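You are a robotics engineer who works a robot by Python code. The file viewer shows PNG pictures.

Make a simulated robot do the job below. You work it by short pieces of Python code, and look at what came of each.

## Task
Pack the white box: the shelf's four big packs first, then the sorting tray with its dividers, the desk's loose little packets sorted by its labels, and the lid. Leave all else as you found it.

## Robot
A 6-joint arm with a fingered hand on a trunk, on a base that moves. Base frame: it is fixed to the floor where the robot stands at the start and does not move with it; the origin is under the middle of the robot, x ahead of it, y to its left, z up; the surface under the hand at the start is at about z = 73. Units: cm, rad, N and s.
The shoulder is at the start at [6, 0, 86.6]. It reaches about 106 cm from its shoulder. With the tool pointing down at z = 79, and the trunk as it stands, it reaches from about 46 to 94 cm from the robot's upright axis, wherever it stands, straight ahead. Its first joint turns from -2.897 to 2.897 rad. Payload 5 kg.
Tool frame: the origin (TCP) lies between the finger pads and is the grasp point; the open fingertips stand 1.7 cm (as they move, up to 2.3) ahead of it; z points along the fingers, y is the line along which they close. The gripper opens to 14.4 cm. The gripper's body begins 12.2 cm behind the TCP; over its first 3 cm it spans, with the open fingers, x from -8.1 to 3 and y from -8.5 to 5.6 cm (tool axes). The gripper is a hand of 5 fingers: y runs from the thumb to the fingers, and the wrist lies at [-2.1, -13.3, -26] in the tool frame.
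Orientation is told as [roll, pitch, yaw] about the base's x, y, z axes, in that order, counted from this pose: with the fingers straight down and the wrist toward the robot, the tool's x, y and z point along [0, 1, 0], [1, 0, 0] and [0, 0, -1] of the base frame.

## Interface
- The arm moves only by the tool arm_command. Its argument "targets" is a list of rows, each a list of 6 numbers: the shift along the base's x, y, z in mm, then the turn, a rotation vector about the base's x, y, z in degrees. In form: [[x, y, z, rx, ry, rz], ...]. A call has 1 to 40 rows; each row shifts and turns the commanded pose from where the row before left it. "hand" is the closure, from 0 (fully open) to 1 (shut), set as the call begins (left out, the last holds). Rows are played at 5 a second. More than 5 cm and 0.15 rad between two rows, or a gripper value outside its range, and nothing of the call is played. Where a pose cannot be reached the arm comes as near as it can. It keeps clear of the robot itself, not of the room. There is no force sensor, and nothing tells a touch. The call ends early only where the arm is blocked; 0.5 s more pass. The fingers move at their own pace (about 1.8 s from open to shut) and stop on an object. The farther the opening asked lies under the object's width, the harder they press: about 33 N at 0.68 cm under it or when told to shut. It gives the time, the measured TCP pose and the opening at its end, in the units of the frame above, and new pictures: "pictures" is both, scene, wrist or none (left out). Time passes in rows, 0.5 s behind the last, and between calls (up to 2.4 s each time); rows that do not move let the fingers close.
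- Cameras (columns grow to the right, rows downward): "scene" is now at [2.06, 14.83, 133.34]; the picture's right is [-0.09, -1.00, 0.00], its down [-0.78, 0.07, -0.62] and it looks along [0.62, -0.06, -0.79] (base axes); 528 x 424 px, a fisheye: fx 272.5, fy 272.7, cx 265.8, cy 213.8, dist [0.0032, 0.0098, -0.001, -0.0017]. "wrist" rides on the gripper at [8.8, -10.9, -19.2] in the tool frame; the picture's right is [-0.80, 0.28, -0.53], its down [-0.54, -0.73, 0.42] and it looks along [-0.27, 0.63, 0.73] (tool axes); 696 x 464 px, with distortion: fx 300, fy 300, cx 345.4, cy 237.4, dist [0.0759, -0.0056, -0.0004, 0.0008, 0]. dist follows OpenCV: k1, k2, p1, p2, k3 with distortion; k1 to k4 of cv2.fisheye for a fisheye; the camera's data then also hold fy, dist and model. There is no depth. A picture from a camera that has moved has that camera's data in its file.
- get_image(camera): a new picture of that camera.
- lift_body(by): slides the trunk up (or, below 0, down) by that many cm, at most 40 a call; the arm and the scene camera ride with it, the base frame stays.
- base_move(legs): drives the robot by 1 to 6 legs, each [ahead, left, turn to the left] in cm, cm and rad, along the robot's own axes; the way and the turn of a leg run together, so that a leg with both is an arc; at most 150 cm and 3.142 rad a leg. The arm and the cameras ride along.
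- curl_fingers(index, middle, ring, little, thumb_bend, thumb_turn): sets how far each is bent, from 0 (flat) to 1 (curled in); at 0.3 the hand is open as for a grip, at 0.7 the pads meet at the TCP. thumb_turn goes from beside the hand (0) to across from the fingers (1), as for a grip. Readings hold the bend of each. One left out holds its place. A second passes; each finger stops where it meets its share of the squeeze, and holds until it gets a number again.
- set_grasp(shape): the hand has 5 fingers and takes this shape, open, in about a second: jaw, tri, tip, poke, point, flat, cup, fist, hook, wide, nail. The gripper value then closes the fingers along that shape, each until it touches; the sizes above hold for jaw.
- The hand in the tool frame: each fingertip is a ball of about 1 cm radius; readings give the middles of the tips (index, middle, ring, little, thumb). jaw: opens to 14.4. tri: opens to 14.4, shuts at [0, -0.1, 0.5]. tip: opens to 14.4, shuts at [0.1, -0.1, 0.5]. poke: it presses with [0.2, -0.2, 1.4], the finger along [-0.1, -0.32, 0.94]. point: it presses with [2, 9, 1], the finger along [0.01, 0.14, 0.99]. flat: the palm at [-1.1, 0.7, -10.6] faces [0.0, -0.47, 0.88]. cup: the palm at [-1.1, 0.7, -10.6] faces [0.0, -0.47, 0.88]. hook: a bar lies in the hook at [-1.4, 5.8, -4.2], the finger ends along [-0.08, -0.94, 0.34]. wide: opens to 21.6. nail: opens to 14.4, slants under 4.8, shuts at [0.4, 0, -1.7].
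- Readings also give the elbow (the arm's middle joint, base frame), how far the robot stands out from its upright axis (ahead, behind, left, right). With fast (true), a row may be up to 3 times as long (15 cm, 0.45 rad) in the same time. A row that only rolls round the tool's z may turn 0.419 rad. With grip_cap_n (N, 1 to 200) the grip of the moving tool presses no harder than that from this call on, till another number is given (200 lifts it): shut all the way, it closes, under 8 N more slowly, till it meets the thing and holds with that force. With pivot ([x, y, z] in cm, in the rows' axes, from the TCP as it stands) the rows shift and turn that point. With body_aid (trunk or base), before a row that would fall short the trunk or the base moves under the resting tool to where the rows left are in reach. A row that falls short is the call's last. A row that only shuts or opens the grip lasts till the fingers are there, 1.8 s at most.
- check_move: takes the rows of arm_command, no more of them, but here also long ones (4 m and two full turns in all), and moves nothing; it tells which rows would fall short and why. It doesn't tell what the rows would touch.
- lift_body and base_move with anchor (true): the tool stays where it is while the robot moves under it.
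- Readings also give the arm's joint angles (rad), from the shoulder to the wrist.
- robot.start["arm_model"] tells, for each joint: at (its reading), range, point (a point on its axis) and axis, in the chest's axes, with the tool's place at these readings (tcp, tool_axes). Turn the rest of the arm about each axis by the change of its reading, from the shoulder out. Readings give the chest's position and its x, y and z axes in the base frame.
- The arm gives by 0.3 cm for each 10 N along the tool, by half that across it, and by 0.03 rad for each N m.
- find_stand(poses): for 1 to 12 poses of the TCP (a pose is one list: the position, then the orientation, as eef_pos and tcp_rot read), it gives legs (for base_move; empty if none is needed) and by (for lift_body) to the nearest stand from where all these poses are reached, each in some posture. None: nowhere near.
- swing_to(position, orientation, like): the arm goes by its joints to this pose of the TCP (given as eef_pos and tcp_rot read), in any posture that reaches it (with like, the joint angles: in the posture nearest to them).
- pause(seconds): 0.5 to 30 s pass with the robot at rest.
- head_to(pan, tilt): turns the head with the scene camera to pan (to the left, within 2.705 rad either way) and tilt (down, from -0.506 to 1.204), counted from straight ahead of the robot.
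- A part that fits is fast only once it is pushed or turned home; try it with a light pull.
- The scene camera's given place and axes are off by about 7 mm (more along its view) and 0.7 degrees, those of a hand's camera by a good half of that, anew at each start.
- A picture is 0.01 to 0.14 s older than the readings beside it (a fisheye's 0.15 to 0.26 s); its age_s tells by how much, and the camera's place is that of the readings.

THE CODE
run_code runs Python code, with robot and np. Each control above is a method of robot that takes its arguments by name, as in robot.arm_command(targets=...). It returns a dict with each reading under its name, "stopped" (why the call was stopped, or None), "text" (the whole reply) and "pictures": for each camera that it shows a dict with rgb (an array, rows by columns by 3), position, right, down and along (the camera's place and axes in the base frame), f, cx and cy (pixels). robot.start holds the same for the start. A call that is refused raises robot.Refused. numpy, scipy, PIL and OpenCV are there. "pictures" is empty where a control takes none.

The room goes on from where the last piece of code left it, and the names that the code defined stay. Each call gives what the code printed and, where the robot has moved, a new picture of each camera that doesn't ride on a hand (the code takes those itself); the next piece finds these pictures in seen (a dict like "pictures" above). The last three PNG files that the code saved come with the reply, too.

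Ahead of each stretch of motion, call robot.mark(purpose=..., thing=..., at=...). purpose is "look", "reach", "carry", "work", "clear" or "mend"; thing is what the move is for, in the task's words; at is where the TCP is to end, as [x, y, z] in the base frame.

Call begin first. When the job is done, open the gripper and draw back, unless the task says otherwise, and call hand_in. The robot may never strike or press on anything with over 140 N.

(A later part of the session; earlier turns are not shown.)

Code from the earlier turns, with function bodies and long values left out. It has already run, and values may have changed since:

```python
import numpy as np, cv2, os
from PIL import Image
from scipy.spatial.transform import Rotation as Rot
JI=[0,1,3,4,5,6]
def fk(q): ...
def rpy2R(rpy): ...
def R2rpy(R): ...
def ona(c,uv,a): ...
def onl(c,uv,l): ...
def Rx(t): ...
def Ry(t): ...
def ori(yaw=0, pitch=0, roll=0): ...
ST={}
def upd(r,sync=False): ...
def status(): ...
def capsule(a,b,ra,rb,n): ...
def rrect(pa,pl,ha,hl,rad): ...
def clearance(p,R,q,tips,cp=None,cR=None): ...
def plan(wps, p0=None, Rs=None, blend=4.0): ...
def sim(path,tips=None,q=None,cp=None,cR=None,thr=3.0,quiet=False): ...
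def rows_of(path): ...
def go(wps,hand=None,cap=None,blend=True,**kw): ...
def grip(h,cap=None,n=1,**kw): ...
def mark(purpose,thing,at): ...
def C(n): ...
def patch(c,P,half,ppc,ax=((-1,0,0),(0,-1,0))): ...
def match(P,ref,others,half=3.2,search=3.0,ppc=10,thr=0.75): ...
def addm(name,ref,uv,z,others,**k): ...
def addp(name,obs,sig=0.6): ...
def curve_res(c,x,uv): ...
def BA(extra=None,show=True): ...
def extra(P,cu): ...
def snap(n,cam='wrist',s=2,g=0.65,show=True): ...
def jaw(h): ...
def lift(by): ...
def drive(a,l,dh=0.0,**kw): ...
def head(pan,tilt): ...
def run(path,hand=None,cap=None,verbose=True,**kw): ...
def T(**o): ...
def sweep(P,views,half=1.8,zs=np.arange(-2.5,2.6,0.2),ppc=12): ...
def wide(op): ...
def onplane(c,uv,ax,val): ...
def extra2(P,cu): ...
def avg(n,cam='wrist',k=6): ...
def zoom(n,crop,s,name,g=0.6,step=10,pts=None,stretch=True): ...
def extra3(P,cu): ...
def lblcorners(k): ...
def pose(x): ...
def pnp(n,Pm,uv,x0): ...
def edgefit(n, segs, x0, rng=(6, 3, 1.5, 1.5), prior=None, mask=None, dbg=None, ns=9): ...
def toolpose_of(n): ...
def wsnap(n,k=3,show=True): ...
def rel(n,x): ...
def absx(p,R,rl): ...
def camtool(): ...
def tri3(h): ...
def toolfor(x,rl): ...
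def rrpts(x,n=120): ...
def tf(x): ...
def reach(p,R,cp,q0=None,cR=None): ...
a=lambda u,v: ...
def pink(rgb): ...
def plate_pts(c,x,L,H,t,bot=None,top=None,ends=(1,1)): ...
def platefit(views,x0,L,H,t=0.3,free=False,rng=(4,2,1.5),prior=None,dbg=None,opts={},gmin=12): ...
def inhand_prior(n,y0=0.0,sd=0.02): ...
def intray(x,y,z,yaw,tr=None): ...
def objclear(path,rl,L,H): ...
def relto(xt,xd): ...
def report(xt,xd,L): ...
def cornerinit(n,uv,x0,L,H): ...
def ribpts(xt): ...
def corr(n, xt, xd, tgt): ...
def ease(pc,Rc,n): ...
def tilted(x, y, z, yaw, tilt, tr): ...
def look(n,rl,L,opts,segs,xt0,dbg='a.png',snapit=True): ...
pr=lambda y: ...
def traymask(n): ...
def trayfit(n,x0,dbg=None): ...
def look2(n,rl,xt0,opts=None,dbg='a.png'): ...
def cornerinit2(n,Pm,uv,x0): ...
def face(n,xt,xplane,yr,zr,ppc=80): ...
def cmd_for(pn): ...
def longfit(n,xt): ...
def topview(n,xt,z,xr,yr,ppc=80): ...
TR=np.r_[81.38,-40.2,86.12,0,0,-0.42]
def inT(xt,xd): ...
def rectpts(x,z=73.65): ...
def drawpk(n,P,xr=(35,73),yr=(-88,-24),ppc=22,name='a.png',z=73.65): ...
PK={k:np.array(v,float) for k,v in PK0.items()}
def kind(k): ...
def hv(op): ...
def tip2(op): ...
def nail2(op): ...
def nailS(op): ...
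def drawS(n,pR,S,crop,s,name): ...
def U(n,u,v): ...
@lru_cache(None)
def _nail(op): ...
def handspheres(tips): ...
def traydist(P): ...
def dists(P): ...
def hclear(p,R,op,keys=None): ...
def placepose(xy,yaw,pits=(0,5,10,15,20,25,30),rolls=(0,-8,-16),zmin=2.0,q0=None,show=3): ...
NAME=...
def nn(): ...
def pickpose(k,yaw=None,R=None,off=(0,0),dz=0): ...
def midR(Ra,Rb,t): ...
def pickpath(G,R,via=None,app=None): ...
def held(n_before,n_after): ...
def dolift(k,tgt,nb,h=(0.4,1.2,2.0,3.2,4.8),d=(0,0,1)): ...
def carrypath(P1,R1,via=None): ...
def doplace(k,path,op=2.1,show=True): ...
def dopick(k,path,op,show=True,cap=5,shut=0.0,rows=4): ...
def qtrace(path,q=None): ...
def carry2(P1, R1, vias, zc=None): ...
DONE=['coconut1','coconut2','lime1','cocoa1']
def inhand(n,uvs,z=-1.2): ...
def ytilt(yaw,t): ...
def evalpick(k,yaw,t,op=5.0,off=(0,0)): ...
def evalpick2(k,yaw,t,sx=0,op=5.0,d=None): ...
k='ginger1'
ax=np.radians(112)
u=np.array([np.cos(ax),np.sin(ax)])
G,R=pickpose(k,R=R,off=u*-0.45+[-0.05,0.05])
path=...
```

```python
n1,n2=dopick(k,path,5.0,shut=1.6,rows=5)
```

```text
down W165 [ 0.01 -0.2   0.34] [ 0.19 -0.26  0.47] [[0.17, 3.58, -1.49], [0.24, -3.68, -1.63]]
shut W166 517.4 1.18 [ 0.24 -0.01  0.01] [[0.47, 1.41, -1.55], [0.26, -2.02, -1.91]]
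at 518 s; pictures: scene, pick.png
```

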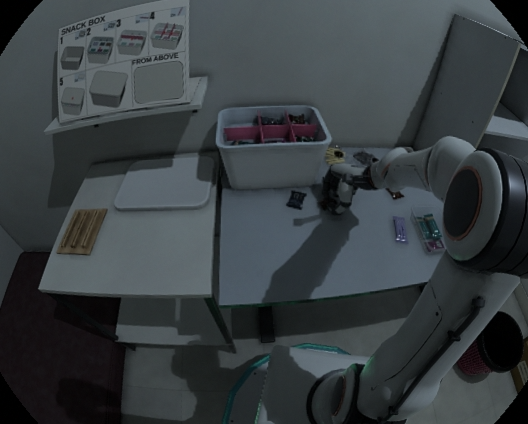

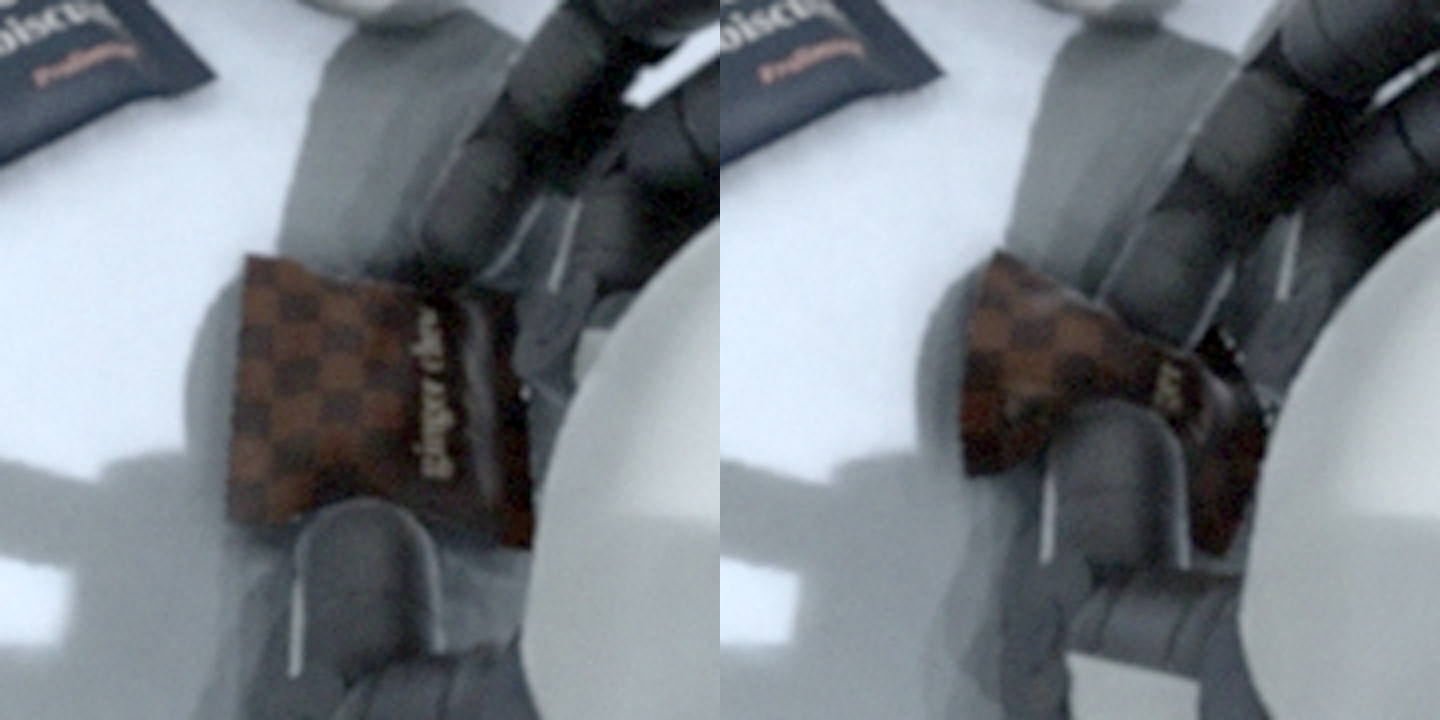

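```python
P1,R1=placepose((3.3,-9.5),-5,pits=(0,5),rolls=(0,5,10),show=4)
nl=dolift(k,P1,n2,d=(-0.45,-0.25,1))
path=carry2(P1,R1,[((58.5,-57,87.5),ytilt(3,11)),((64,-54,95),ori(0,0,5))])
sim(path,1.2)
```

```text
place z 5.2 pitch 0 roll 0 wall 1.1 ledge 17.4 q6 1.00
   place z 5.2 pitch 0 roll 5 wall 1.1 ledge 19.1 q6 1.00
   place z 5.2 pitch 0 roll 10 wall 1.1 ledge 20.8 q6 1.01
   place z 5.4 pitch 5 roll 0 wall 1.5 ledge 17.2 q6 0.83
lifted W167 0.98 (np.float64(0.8048430493273543), 5575, 4507)
rows 14 ikerr 0.00 qend [-0.27  0.54  1.1  -0.32  1.   -0.18] margin [2.59 1.36 0.53 2.21 1.79 1.78] maxdq 0.17 min|q6| 0.78
   close: [((0.2, 13), ('div', 'th')), ((0.2, 13), ('div', 'tip4')), ((1.4, 13), ('wall', 'f0')), ((1.6, 13), ('tray', 'f2')), ((1.7, 13), ('box', 'f2')), ((1.9, 13), ('tray', 'f0')), ((2.0, 13), ('box', 'f0')), ((2.2, 13), ('box', 'f3')), ((2.6, 13), ('tray', 'f1')), ((2.7, 13), ('div', 'tip0'))]
at 519 s; pictures: scene, lift.png
```

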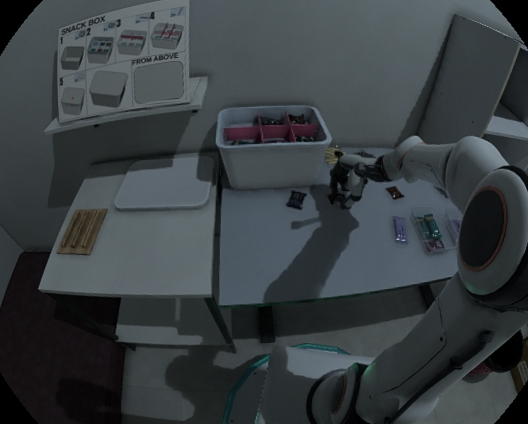

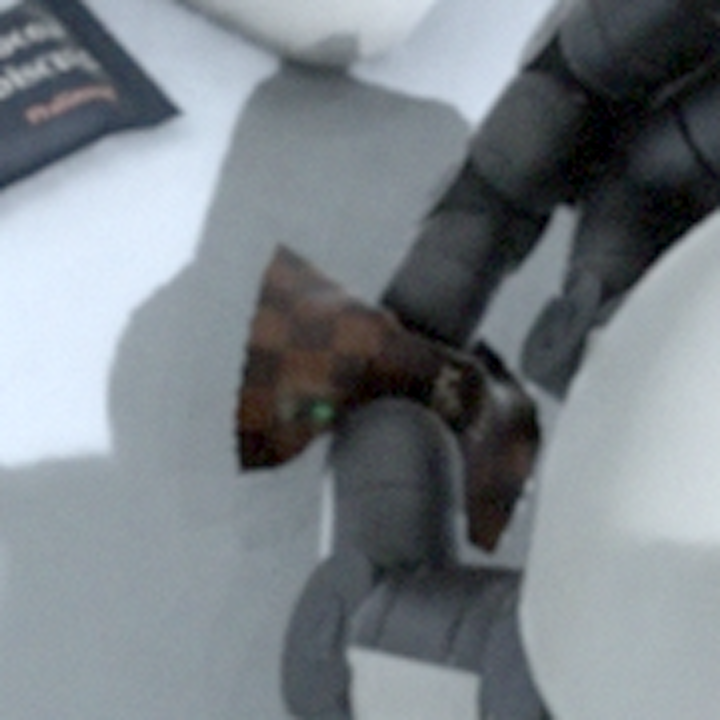

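```python
P1,R1=placepose((3.75,-9.6),-8,pits=(4,),rolls=(8,),show=4); P1=P1+[0,0,0.1]
path=carry2(P1,R1,[((58.5,-57,87.5),ytilt(3,11)),((64,-54,95),ori(-2,1,9))])
sim(path,1.2)
n1,n2=doplace(k,path,op=2.5)
DONE.append(k)
```

```text
place z 5.1 pitch 4 roll 8 wall 1.0 ledge 19.4 q6 0.87
rows 14 ikerr 0.00 qend [-0.23  0.5   1.19 -0.14  0.87 -0.14] margin [2.64 1.36 0.53 2.21 1.92 1.78] maxdq 0.17 min|q6| 0.78
   close: [((0.2, 13), ('div', 'th')), ((0.5, 13), ('div', 'tip4')), ((0.9, 13), ('box', 'f2')), ((0.9, 13), ('tray', 'f2')), ((1.2, 13), ('wall', 'f0')), ((1.4, 13), ('box', 'f3')), ((1.8, 13), ('tray', 'f0')), ((1.9, 13), ('tray', 'f3')), ((2.1, 13), ('box', 'f0')), ((2.4, 13), ('tray', 'f1'))]
over W168 [0.13 0.01 0.03]
released W169
at 526 s; pictures: scene, place.png
```

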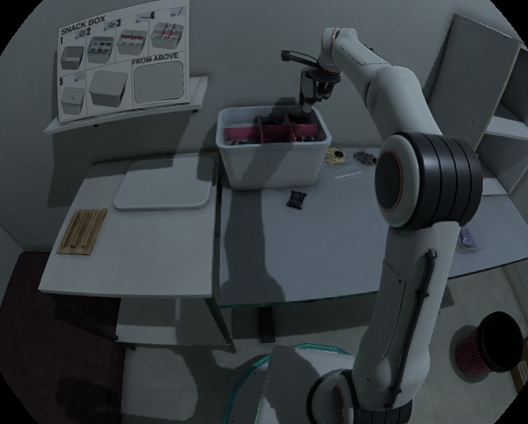

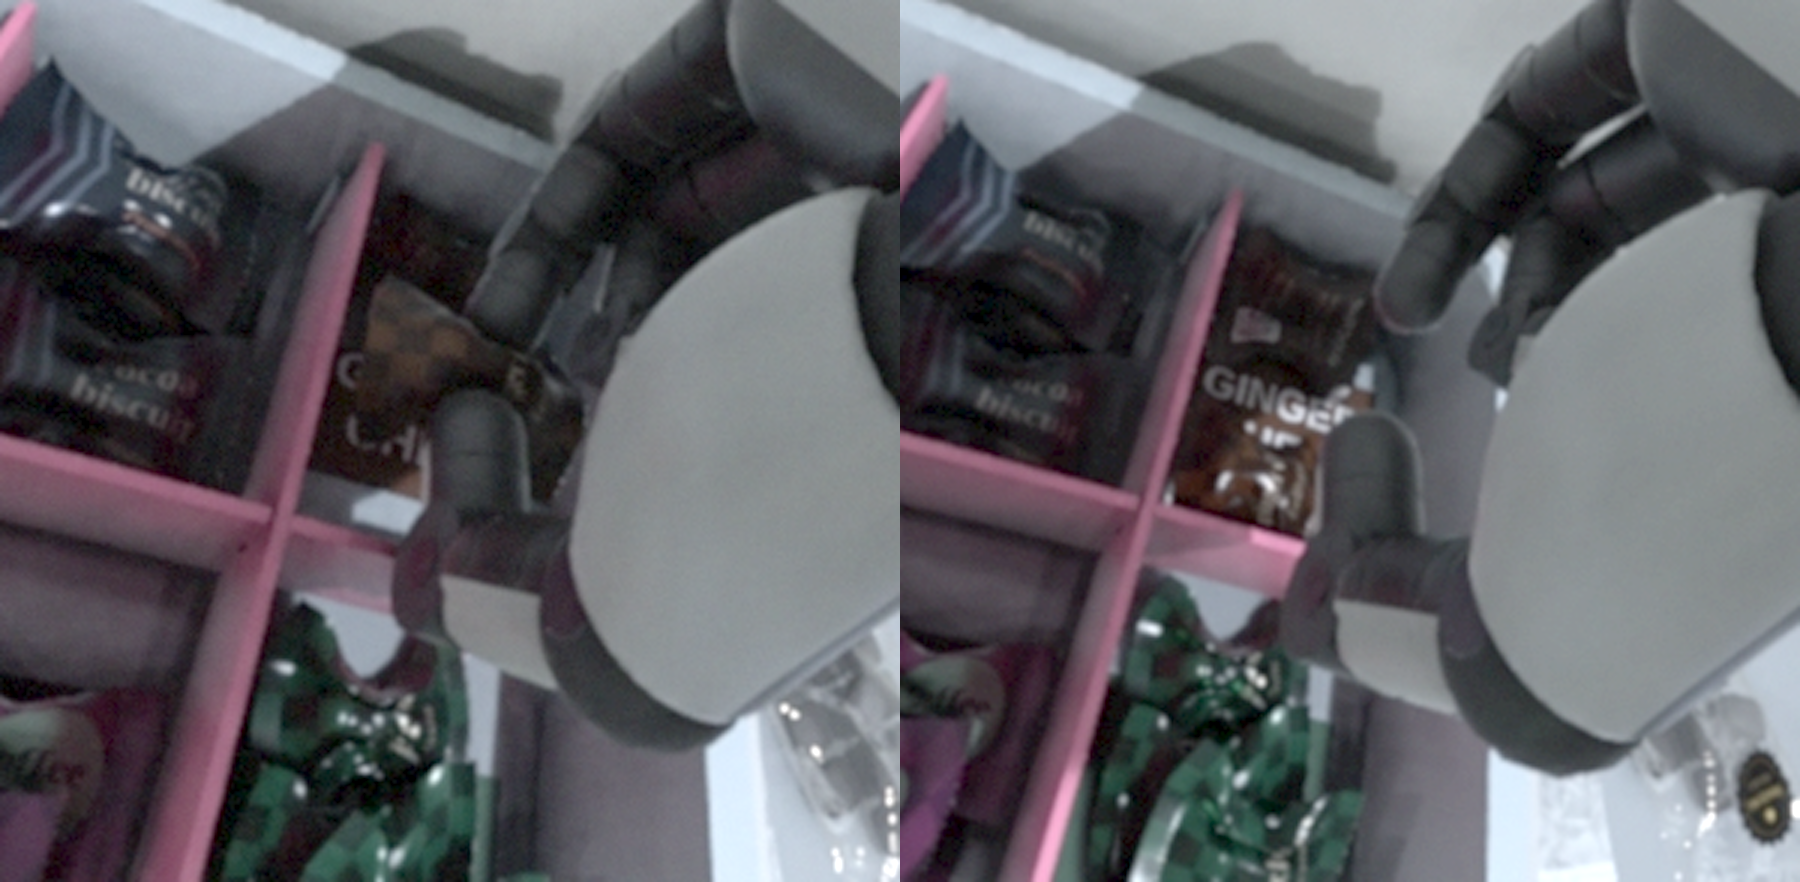

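```python
k='ginger2'; PK[k][:2]=(66.85,-81.0); G,R=pickpose(k)
path=plan([((78,-58,95),ori(-22,2,5),4.5),((70,-72,89),ori(-55,0,0),4.5),(G+[0,0,5.5],R,4.2),(G+[0,0,1.3],R,2.0),(G,R,0.65)])
sim(path,5.0); print(G)
drawpk('W169',{kk:v for kk,v in PK.items() if kk not in DONE},xr=(56,82),yr=(-92,-66),ppc=30)
```

```text
rows 16 ikerr 0.00 qend [ 0.04  0.47  1.63 -1.04  0.99  1.27] margin [2.64 1.59 0.93 1.82 1.78 1.73] maxdq 0.15 min|q6| 0.97
   close: [((-0.1, 15), ('desk', 'tip0')), ((-0.0, 15), ('desk', 'tip4')), ((0.5, 15), ('desk', 'f0')), ((0.6, 15), ('desk', 'th')), ((1.7, 15), ('desk', 'f1')), ((2.2, 15), ('desk', 'f2')), ((2.5, 0), ('wall', 'f0'))]
[ 66.66 -81.08  72.33]
at 526 s; pictures: a.png
```

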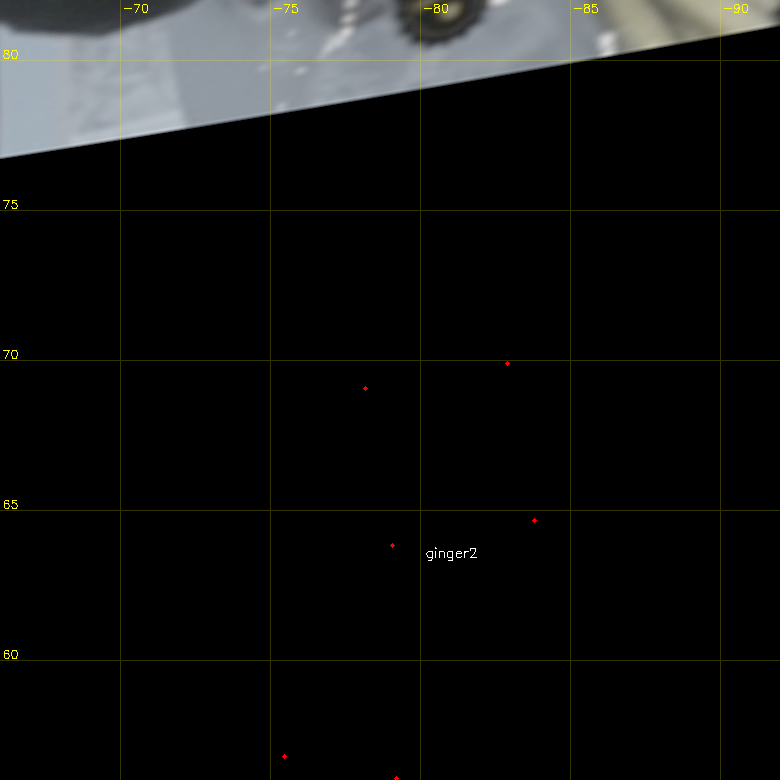

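```python
mark('reach',NAME['ginger'],G)
path=plan([((78,-58,95),ori(-22,2,5),4.5),((70,-72,89),ori(-55,0,0),4.5),(G+[0,0,4.5],R,4.2)])
run(path,hand=hv(5.0),cap=12,verbose=False); n=nn(); wsnap(n,k=1,show=True); print(n)
drawpk(n,{kk:v for kk,v in PK.items() if kk not in DONE},xr=(56,78),yr=(-90,-68),ppc=35)
```

```text
W170
at 529 s; pictures: scene, W170.png, a.png
```

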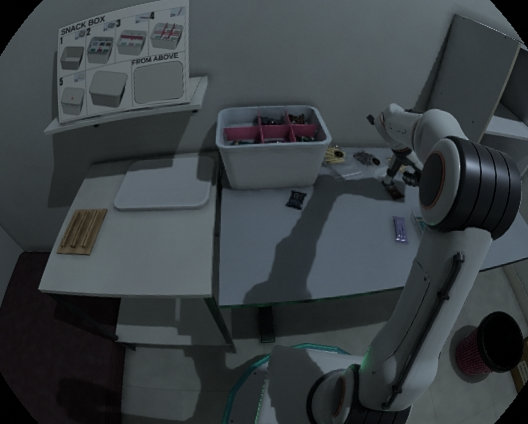

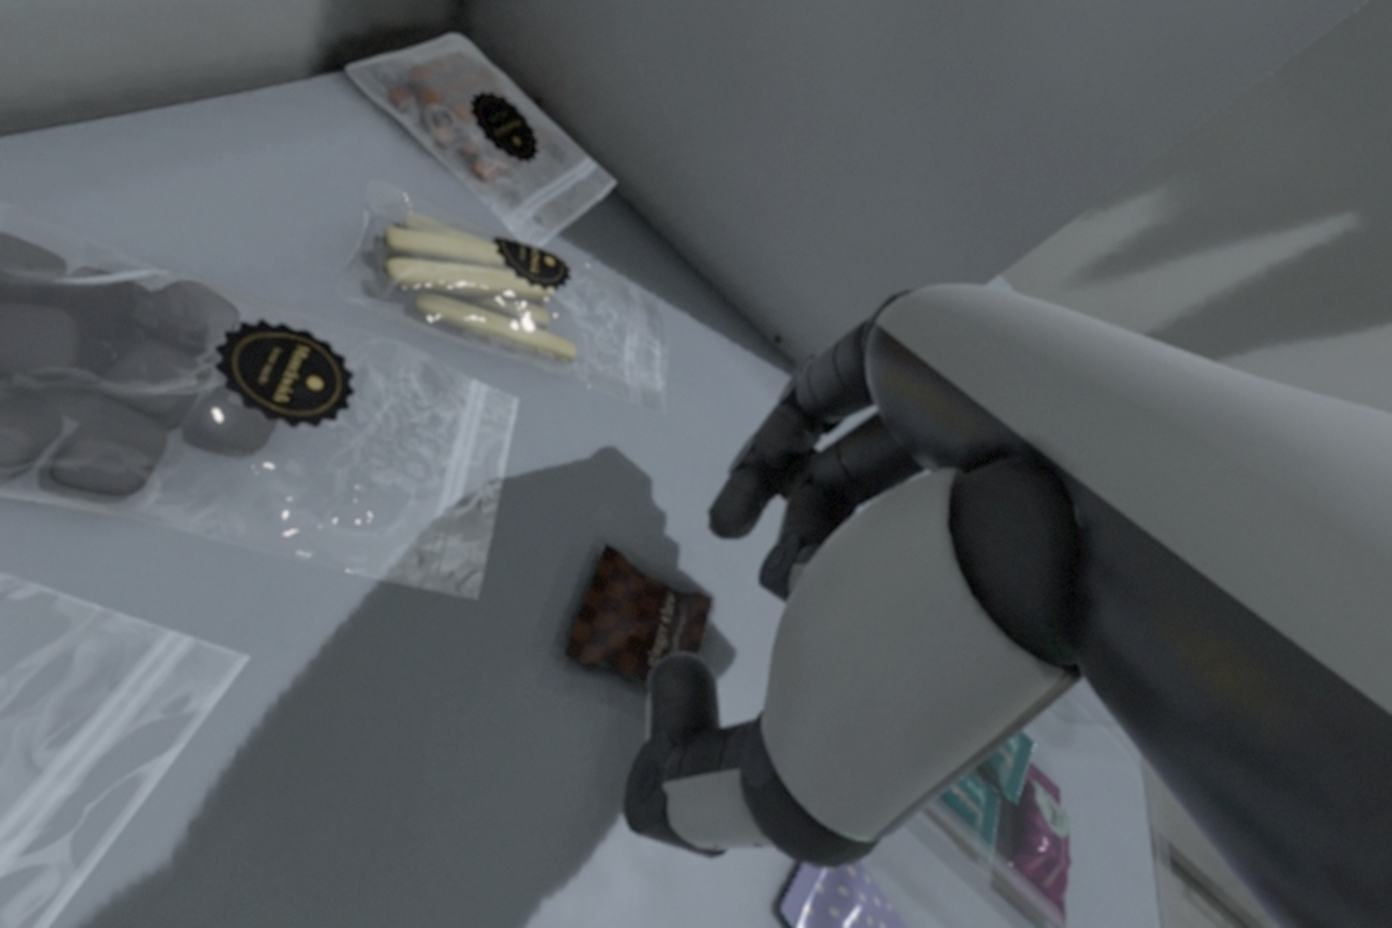

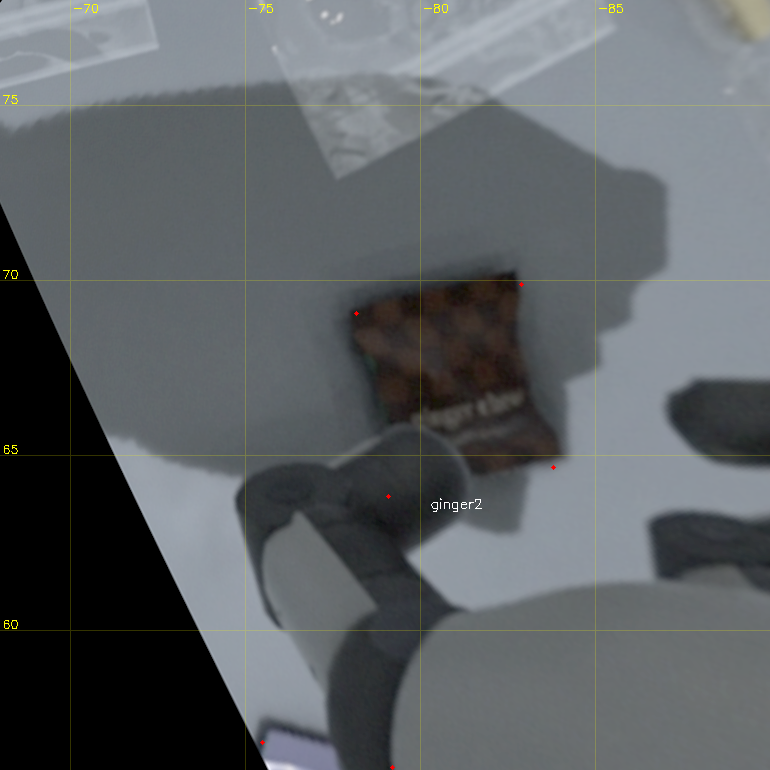

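```python
G,R=pickpose(k,yaw=-77,off=(0.1,0))
path=plan([(G+[0,0,1.3],R,2.0),(G,R,0.65)])
n1,n2=dopick(k,path,5.0,shut=1.6,rows=5)
for xy,yw in (((4.9,-10.0),-10),((4.9,-10.0),-25),((4.9,-10.0),-40)):
    print(xy,yw); P1,R1=placepose(xy,yw,pits=(5,10,15,20),rolls=(0,-5,5),show=2)
```

```text
down W171 [ 0.16 -0.08  0.35] [0.17 0.02 0.36] [[0.19, 3.58, -1.58], [0.22, -3.63, -1.62]]
shut W172 532.3 1.67 [ 0.07 -0.1   0.  ] [[0.52, 1.48, -1.66], [0.34, -2.13, -1.99]]
(4.9, -10.0) -10
   place z 5.9 pitch 15 roll 0 wall 0.8 ledge 16.5 q6 0.53
   place z 5.9 pitch 15 roll 5 wall 0.8 ledge 18.0 q6 0.53
(4.9, -10.0) -25
   place z 5.3 pitch 10 roll 5 wall 0.8 ledge 16.5 q6 0.79
   place z 5.4 pitch 10 roll 0 wall 0.8 ledge 14.8 q6 0.82
(4.9, -10.0) -40
   place z 4.7 pitch 5 roll 0 wall 1.4 ledge 13.8 q6 1.16
   place z 4.9 pitch 5 roll 5 wall 1.4 ledge 15.7 q6 1.15
at 532 s; pictures: scene, pick.png
```

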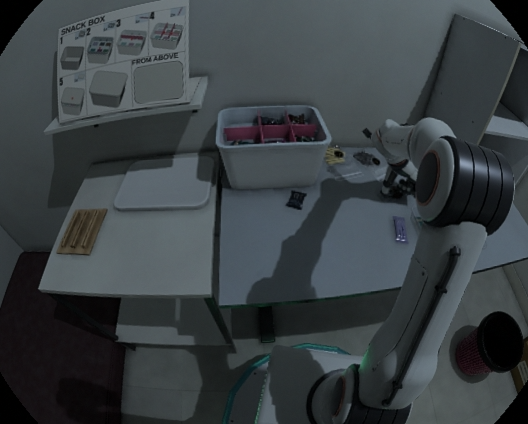

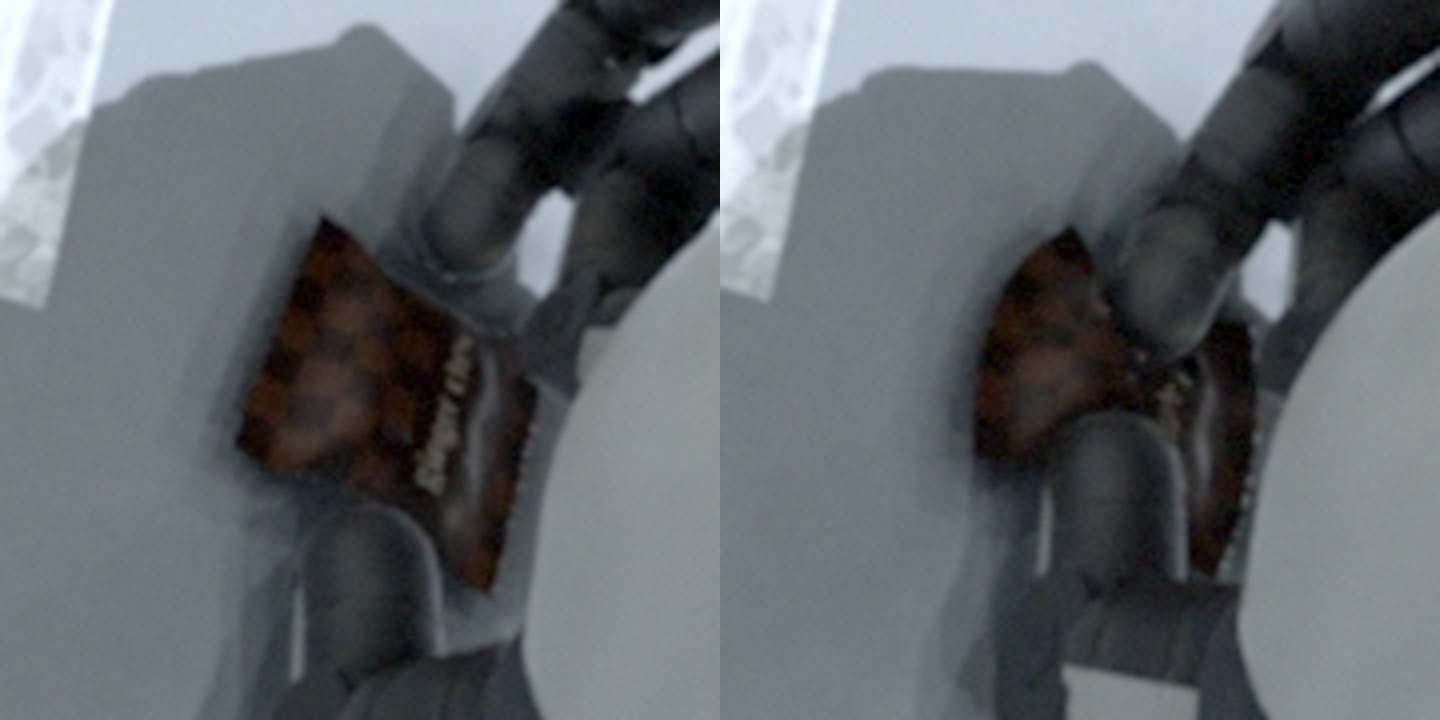

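```python
P1,R1=placepose((5.0,-10.2),-27,pits=(10,),rolls=(0,),show=1); P1=P1+[0,0,0.1]
nl=dolift(k,P1,n2)
path=plan([((69,-73,88),ori(-58,2,0),4.5),((76,-60,95),ori(-38,7,0),4.5),((P1[0]-1,P1[1]-0.5,94),R1,4.2),(P1,R1,1.7)])
sim(path,1.2)
```

```text
place z 5.3 pitch 10 roll 0 wall 0.8 ledge 14.8 q6 0.84
lifted W173 1.01 (np.float64(0.9160971905846621), 5268, 6097)
rows 15 ikerr 0.00 qend [-0.34  0.48  1.24 -0.7   0.84  0.58] margin [2.52 1.58 0.95 1.86 1.82 1.88] maxdq 0.11 min|q6| 0.84
   close: [((0.2, 14), ('div', 'th')), ((1.1, 14), ('box', 'f2')), ((1.1, 14), ('wall', 'f0')), ((1.5, 14), ('tray', 'f2')), ((1.8, 14), ('div', 'tip4')), ((1.9, 14), ('tray', 'f0')), ((1.9, 14), ('tray', 'f1')), ((2.0, 14), ('box', 'f1')), ((2.3, 14), ('box', 'f0')), ((2.3, 14), ('box', 'f3'))]
at 534 s; pictures: scene, lift.png
```

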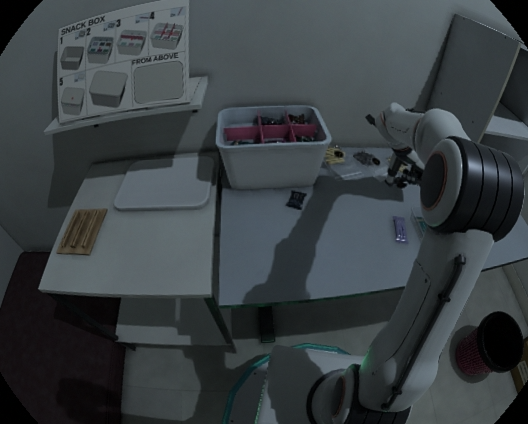

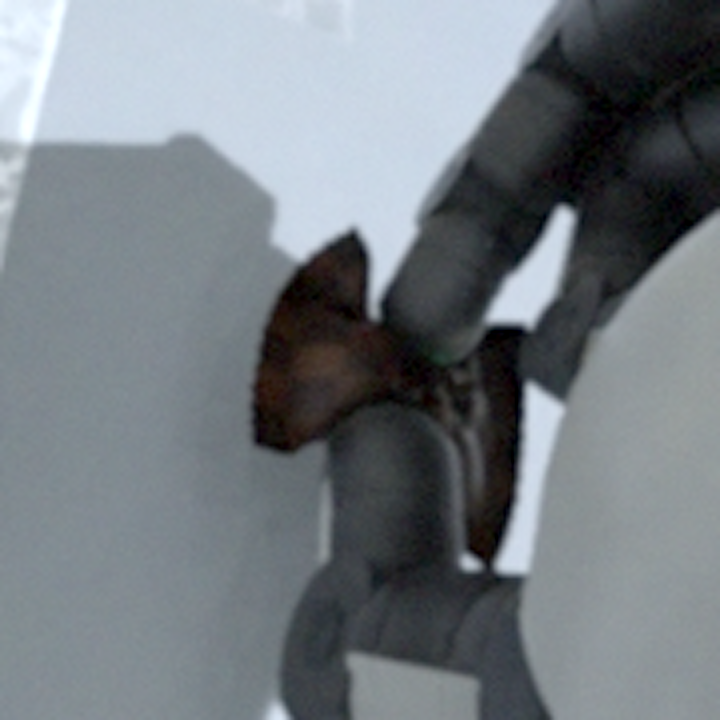

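```python
n1,n2=doplace(k,path,op=2.5)
DONE.append(k)
```

```text
over W174 [-0.02 -0.08 -0.03]
released W175
at 540 s; pictures: scene, place.png
```

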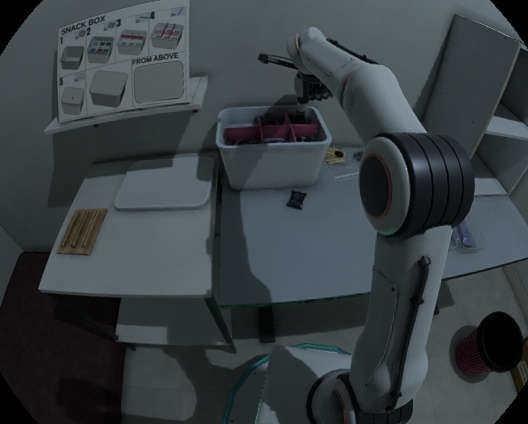

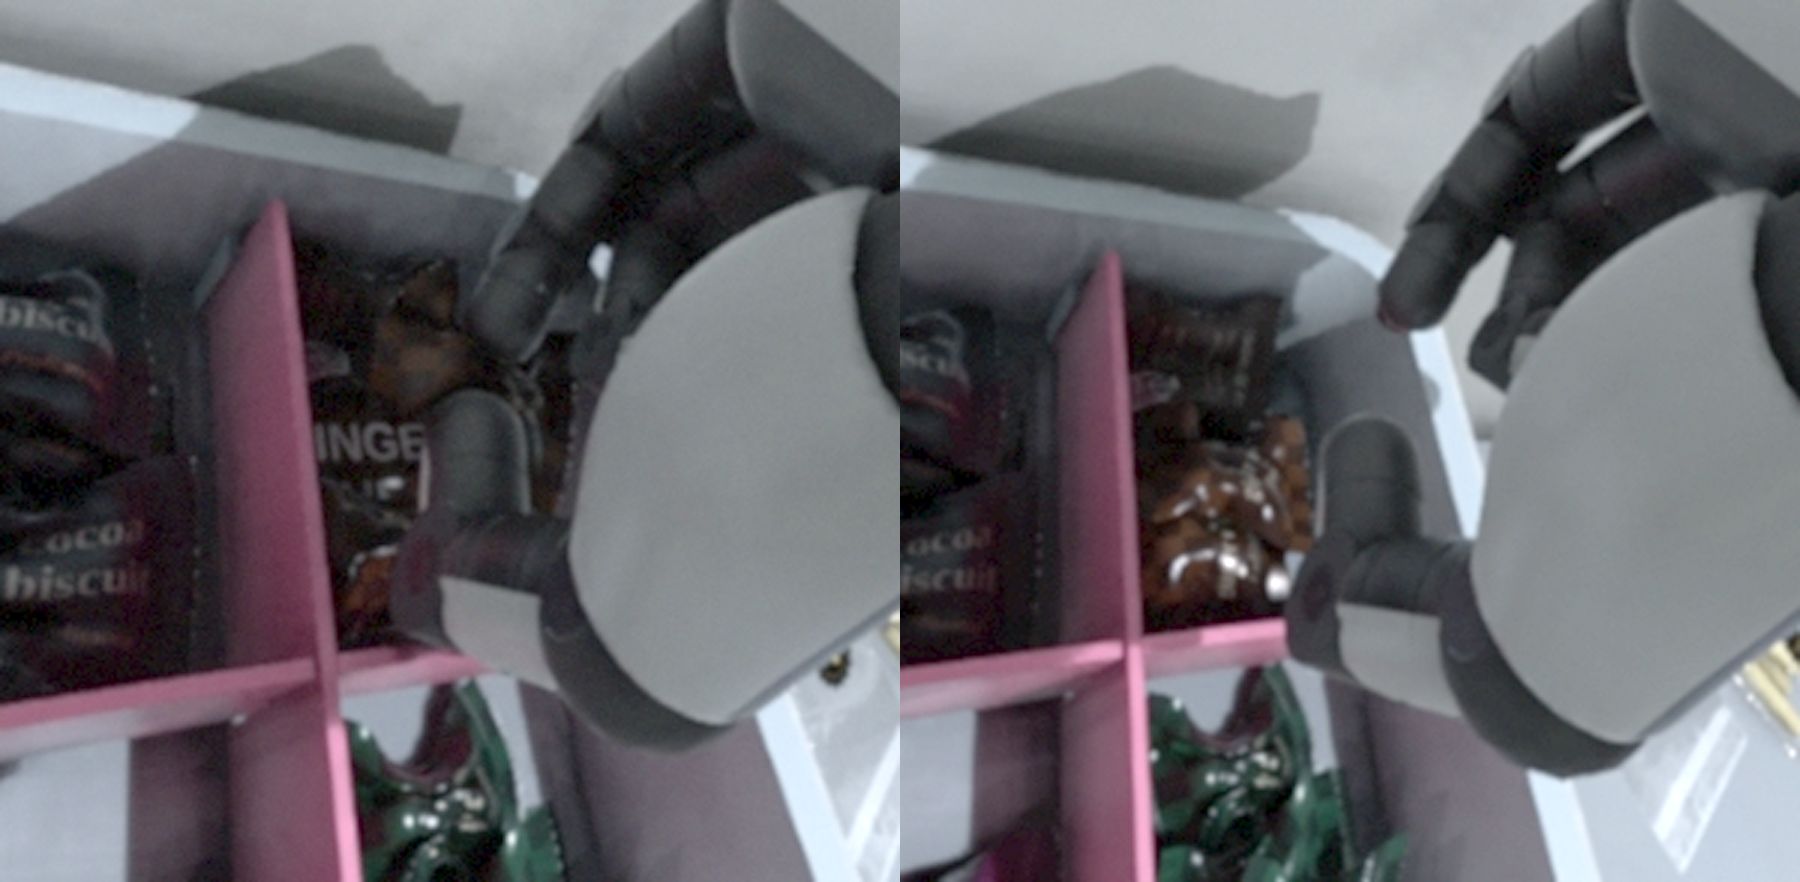

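```python
k='cocoa2'; ax=np.radians(PK[k][2]); u=np.array([np.cos(ax),np.sin(ax)])
R=ytilt(70,-33); G,R=pickpose(k,R=R,off=u*-0.9); z=R[:,2]; print(G,z)
path=plan([((72,-48,95.5),ori(-5,8,0),4.5),((59,-45,94),ytilt(35,-12),4.5),((55,-43.5,86),ytilt(62,-28),4.2),(G-z*5.5+[-1.2,0,0],R,4.2),(G-z*1.4,R,2.0),(G,R,0.65)])
sim(path,5.0); qtrace(path)
for p,Rr in path[-12:]: print(p.round(1), {kk:round(v,1) for kk,v in hclear(p,Rr,5.0,('box','tray','desk')).items()})
```

```text
[ 66.1  -46.48  72.71] [ 0.51 -0.19 -0.84]
rows 22 ikerr 0.00 qend [-0.17  0.14  2.17  1.19  0.61 -2.82] margin [2.52 1.13 0.28 1.67 1.93 0.18] maxdq 0.26 min|q6| 0.61
   close: [((-0.1, 21), ('desk', 'tip0')), ((-0.0, 21), ('desk', 'tip4')), ((0.3, 21), ('desk', 'f0')), ((0.5, 21), ('desk', 'th')), ((0.9, 21), ('box', 'f3')), ((1.1, 20), ('tray', 'f3')), ((1.1, 20), ('tray', 'palm')), ((1.7, 21), ('box', 'f2')), ((1.8, 21), ('box', 'palm')), ((2.3, 21), ('desk', 'f1'))]
0 [ 83.8 -50.5  94.5] [-0.34  0.38  1.27 -0.66  0.9   0.46] 0.0
1 [ 80.4 -49.8  94.8] [-0.33  0.28  1.41 -0.57  0.83  0.35] 0.0
2 [ 76.2 -48.9  95.1] [-0.32  0.15  1.55 -0.43  0.77  0.17] 0.0
3 [ 72.4 -48.1  95.3] [-0.31  0.05  1.66 -0.3   0.75 -0.03] 0.0
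4 [ 69.6 -47.4  95.2] [-0.3  -0.01  1.73 -0.2   0.75 -0.24] 0.0
5 [ 67.2 -46.9  94.9] [-0.29 -0.06  1.78 -0.11  0.78 -0.45] 0.0
6 [ 64.9 -46.4  94.7] [-0.28 -0.11  1.82 -0.04  0.81 -0.64] 0.0
7 [ 62.5 -45.8  94.4] [-0.28 -0.15  1.86  0.01  0.86 -0.83] 0.0
8 [ 60.3 -45.3  94. ] [-0.28 -0.19  1.9   0.04  0.91 -1.  ] 0.0
9 [ 58.6 -44.8  92.9] [-0.28 -0.23  1.97  0.1   0.9  -1.16] 0.0
10 [ 57.5 -44.5  91.1] [-0.28 -0.27  2.06  0.19  0.84 -1.33] 0.0
11 [ 56.6 -44.1  89.2] [-0.28 -0.31  2.15  0.31  0.78 -1.53] 0.0
12 [ 55.7 -43.8  87.2] [-0.27 -0.33  2.23  0.43  0.74 -1.76] 0.0
13 [ 56.3 -43.9  84.7] [-0.25 -0.31  2.28  0.58  0.69 -2.  ] 0.0
14 [ 58.5 -44.5  81.7] [-0.22 -0.21  2.28  0.77  0.65 -2.25] 0.0
15 [ 60.9 -45.1  78.8] [-0.19 -0.1   2.27  0.94  0.63 -2.5 ] 0.0
16 [ 62.8 -45.6  76.6] [-0.18 -0.01  2.24  1.05  0.63 -2.65] 0.0
17 [ 64.2 -45.9  75.1] [-0.17  0.05  2.21  1.1   0.62 -2.72] 0.0
18 [ 65.2 -46.2  74. ] [-0.17  0.1   2.19  1.14  0.61 -2.77] 0.0
19 [ 65.8 -46.4  73.3] [-0.17  0.12  2.18  1.17  0.61 -2.8 ] 0.0
20 [ 66.  -46.4  72.9] [-0.17  0.14  2.17  1.18  0.61 -2.81] 0.0
21 [ 66.1 -46.5  72.7] [-0.17  0.14  2.17  1.19  0.61 -2.82] 0.0
[ 57.5 -44.5  91.1] {'desk': 18.5, 'box': 7.7, 'tray': 7.8}
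[ 56.6 -44.1  89.2] {'desk': 16.6, 'box': 8.6, 'tray': 8.7}
[ 55.7 -43.8  87.2] {'desk': 14.5, 'box': 9.3, 'tray': 9.4}
[ 56.3 -43.9  84.7] {'desk': 12.0, 'box': 8.7, 'tray': 8.7}
[ 58.5 -44.5  81.7] {'desk': 8.9, 'box': 7.1, 'tray': 6.8}
[ 60.9 -45.1  78.8] {'desk': 5.9, 'box': 5.2, 'tray': 4.6}
[ 62.8 -45.6  76.6] {'desk': 3.7, 'box': 3.7, 'tray': 3.3}
[ 64.2 -45.9  75.1] {'desk': 2.3, 'box': 2.5, 'tray': 2.4}
[ 65.2 -46.2  74. ] {'desk': 1.1, 'box': 1.6, 'tray': 1.9}
[ 65.8 -46.4  73.3] {'desk': 0.4, 'box': 1.2, 'tray': 1.3}
[ 66.  -46.4  72.9] {'desk': 0.0, 'box': 0.9, 'tray': 1.1}
[ 66.1 -46.5  72.7] {'desk': -0.1, 'box': 0.9, 'tray': 2.7}
at 540 s; pictures: none, as the robot has not moved
```

```python
path=plan([((72,-48,95.5),ori(-3,8,0),4.5),((61,-45,94),ytilt(32,-12),4.5),((58,-44,85.5),ytilt(60,-27),4.2),(G-z*5.5+[-0.8,0,0],R,4.2),(G-z*1.4,R,2.0),(G,R,0.65)])
sim(path,5.0)
n1,n2=dopick(k,path,5.0,shut=1.6,rows=5)
for rol in (-10,-15,-20,-25):
    P1,R1=placepose((3.3,-0.6),-3,pits=(0,5),rolls=(rol,),show=2)
```

```text
rows 21 ikerr 0.00 qend [-0.17  0.14  2.17  1.19  0.61 -2.82] margin [2.52 1.22 0.32 1.67 1.93 0.18] maxdq 0.31 min|q6| 0.61
   close: [((-0.1, 20), ('desk', 'tip0')), ((-0.0, 20), ('desk', 'tip4')), ((0.3, 20), ('desk', 'f0')), ((0.5, 20), ('desk', 'th')), ((0.9, 20), ('box', 'f3')), ((1.1, 19), ('tray', 'f3')), ((1.1, 19), ('tray', 'palm')), ((1.7, 20), ('box', 'f2')), ((1.8, 20), ('box', 'palm')), ((2.3, 20), ('desk', 'f1'))]
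down W176 [0.02 0.11 0.28] [0.03 0.05 0.58] [[0.21, 3.44, -1.49], [0.09, -3.62, -1.64]]
shut W177 546.4 1.82 [0.14 0.01 0.21] [[0.43, 1.5, -1.71], [0.34, -2.21, -1.79]]
   place z 5.2 pitch 0 roll -10 wall 1.0 ledge 6.0 q6 1.09
   place z 5.4 pitch 5 roll -10 wall 1.4 ledge 5.9 q6 0.92
   place z 5.2 pitch 0 roll -15 wall 1.0 ledge 4.4 q6 1.13
   place z 5.4 pitch 5 roll -15 wall 1.4 ledge 4.4 q6 0.96
   place z 5.2 pitch 0 roll -20 wall 1.0 ledge 2.8 q6 1.16
   place z 5.4 pitch 5 roll -20 wall 1.4 ledge 3.0 q6 1.00
   place z 5.4 pitch 5 roll -25 wall 1.4 ledge 1.9 q6 1.04
   place z 5.2 pitch 0 roll -25 wall 1.0 ledge 1.4 q6 1.21
at 547 s; pictures: scene, pick.png
```

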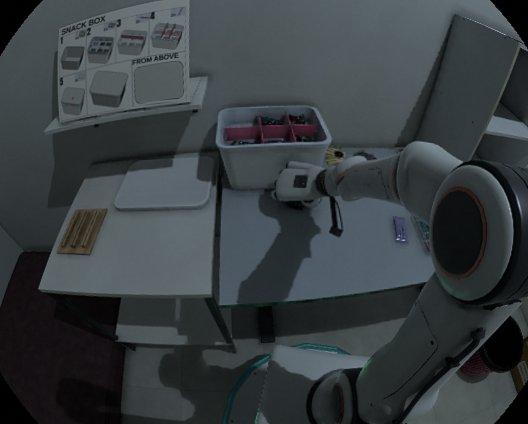

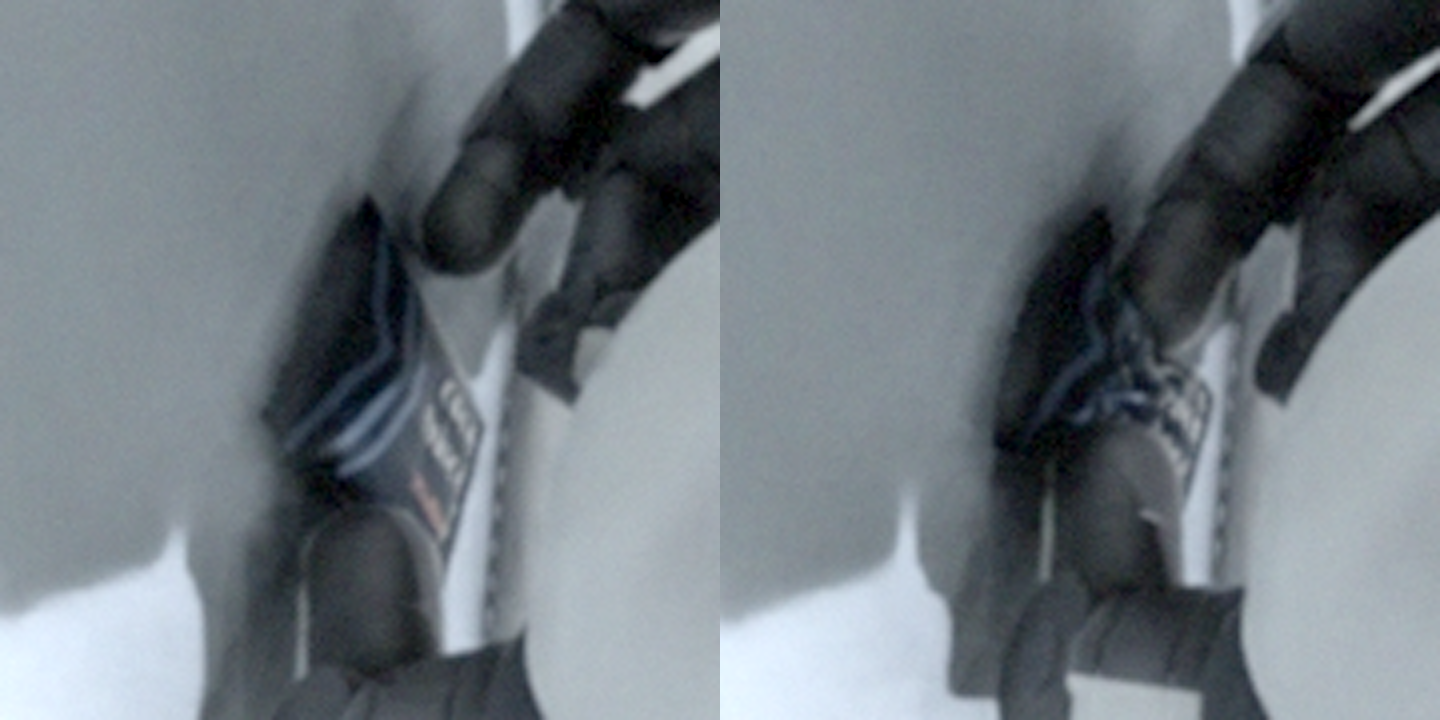

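```python
P1,R1=placepose((3.3,-0.6),-3,pits=(0,),rolls=(-18,),show=2); P1=P1+[0,0,0.15]
nl=dolift(k,P1,n2,h=(0.4,1.2,2.2,3.6,5.4),d=(-0.65,0.15,0.85))
path=carry2(P1,R1,[((58.5,-44,86),ytilt(50,-27)),((62,-42,95),ytilt(18,-20)),((72,-41.3,95.5),ytilt(2,-18))],zc=94.5)
sim(path,1.2)
```

```text
place z 5.2 pitch 0 roll -18 wall 1.0 ledge 3.4 q6 1.15
lifted W178 1.15 (np.float64(0.8494464944649447), 4065, 4021)
rows 17 ikerr 0.00 qend [-0.52  0.61  1.   -0.82  1.15  0.03] margin [2.3  1.21 0.32 1.85 1.63 0.38] maxdq 0.46 min|q6| 0.53
   close: [((0.3, 16), ('div', 'th')), ((0.3, 16), ('div', 'tip4')), ((1.3, 16), ('wall', 'f0')), ((1.9, 16), ('tray', 'f0')), ((2.0, 16), ('box', 'f0')), ((2.7, 16), ('div', 'f0')), ((2.7, 16), ('div', 'tip0')), ((3.0, 16), ('tray', 'f1'))]
at 549 s; pictures: scene, lift.png
```

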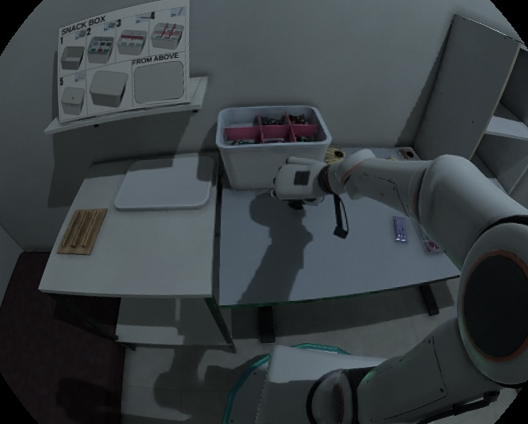

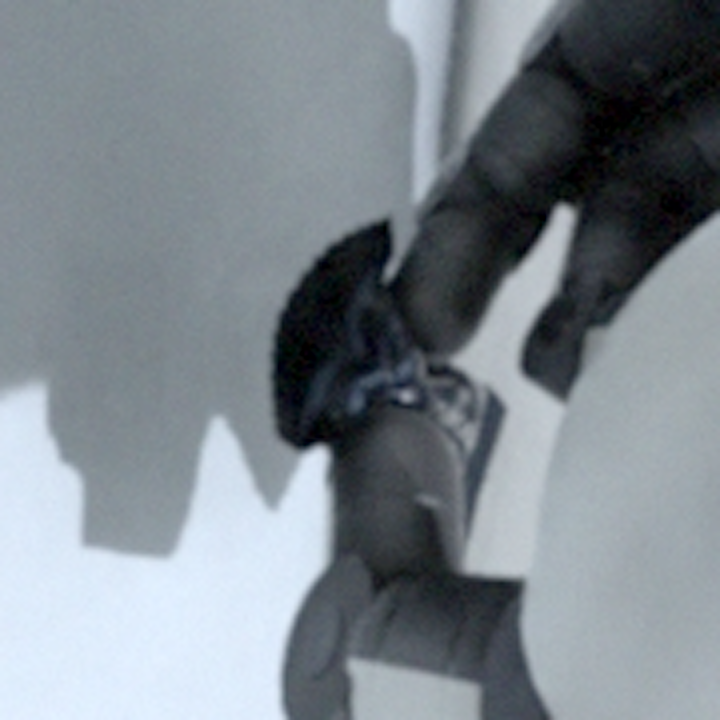

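```python
path=plan([((58.5,-44,86),ytilt(52,-25),3.0),((62,-42,95.2),ytilt(20,-17),3.0),((72,-41.3,95.8),ytilt(2,-18),4.5),((P1[0]-1,P1[1],95),R1,4.2),(P1,R1,1.7)])
sim(path,1.2)
n1,n2=doplace(k,path,op=2.6)
DONE.append(k)
Image.fromarray(topview(n2,TR,2.5,(-1,12),(-8,6),50)).save('a.png')
```

```text
rows 19 ikerr 0.00 qend [-0.52  0.61  1.   -0.82  1.15  0.03] margin [2.31 1.22 0.33 1.85 1.62 0.38] maxdq 0.33 min|q6| 0.58
   close: [((0.3, 18), ('div', 'th')), ((0.3, 18), ('div', 'tip4')), ((1.3, 18), ('wall', 'f0')), ((1.9, 18), ('tray', 'f0')), ((2.0, 18), ('box', 'f0')), ((2.7, 18), ('div', 'f0')), ((2.7, 18), ('div', 'tip0')), ((3.0, 18), ('tray', 'f1'))]
over W179 [ 0.11  0.   -0.04]
released W180
at 556 s; pictures: scene, place.png, a.png
```

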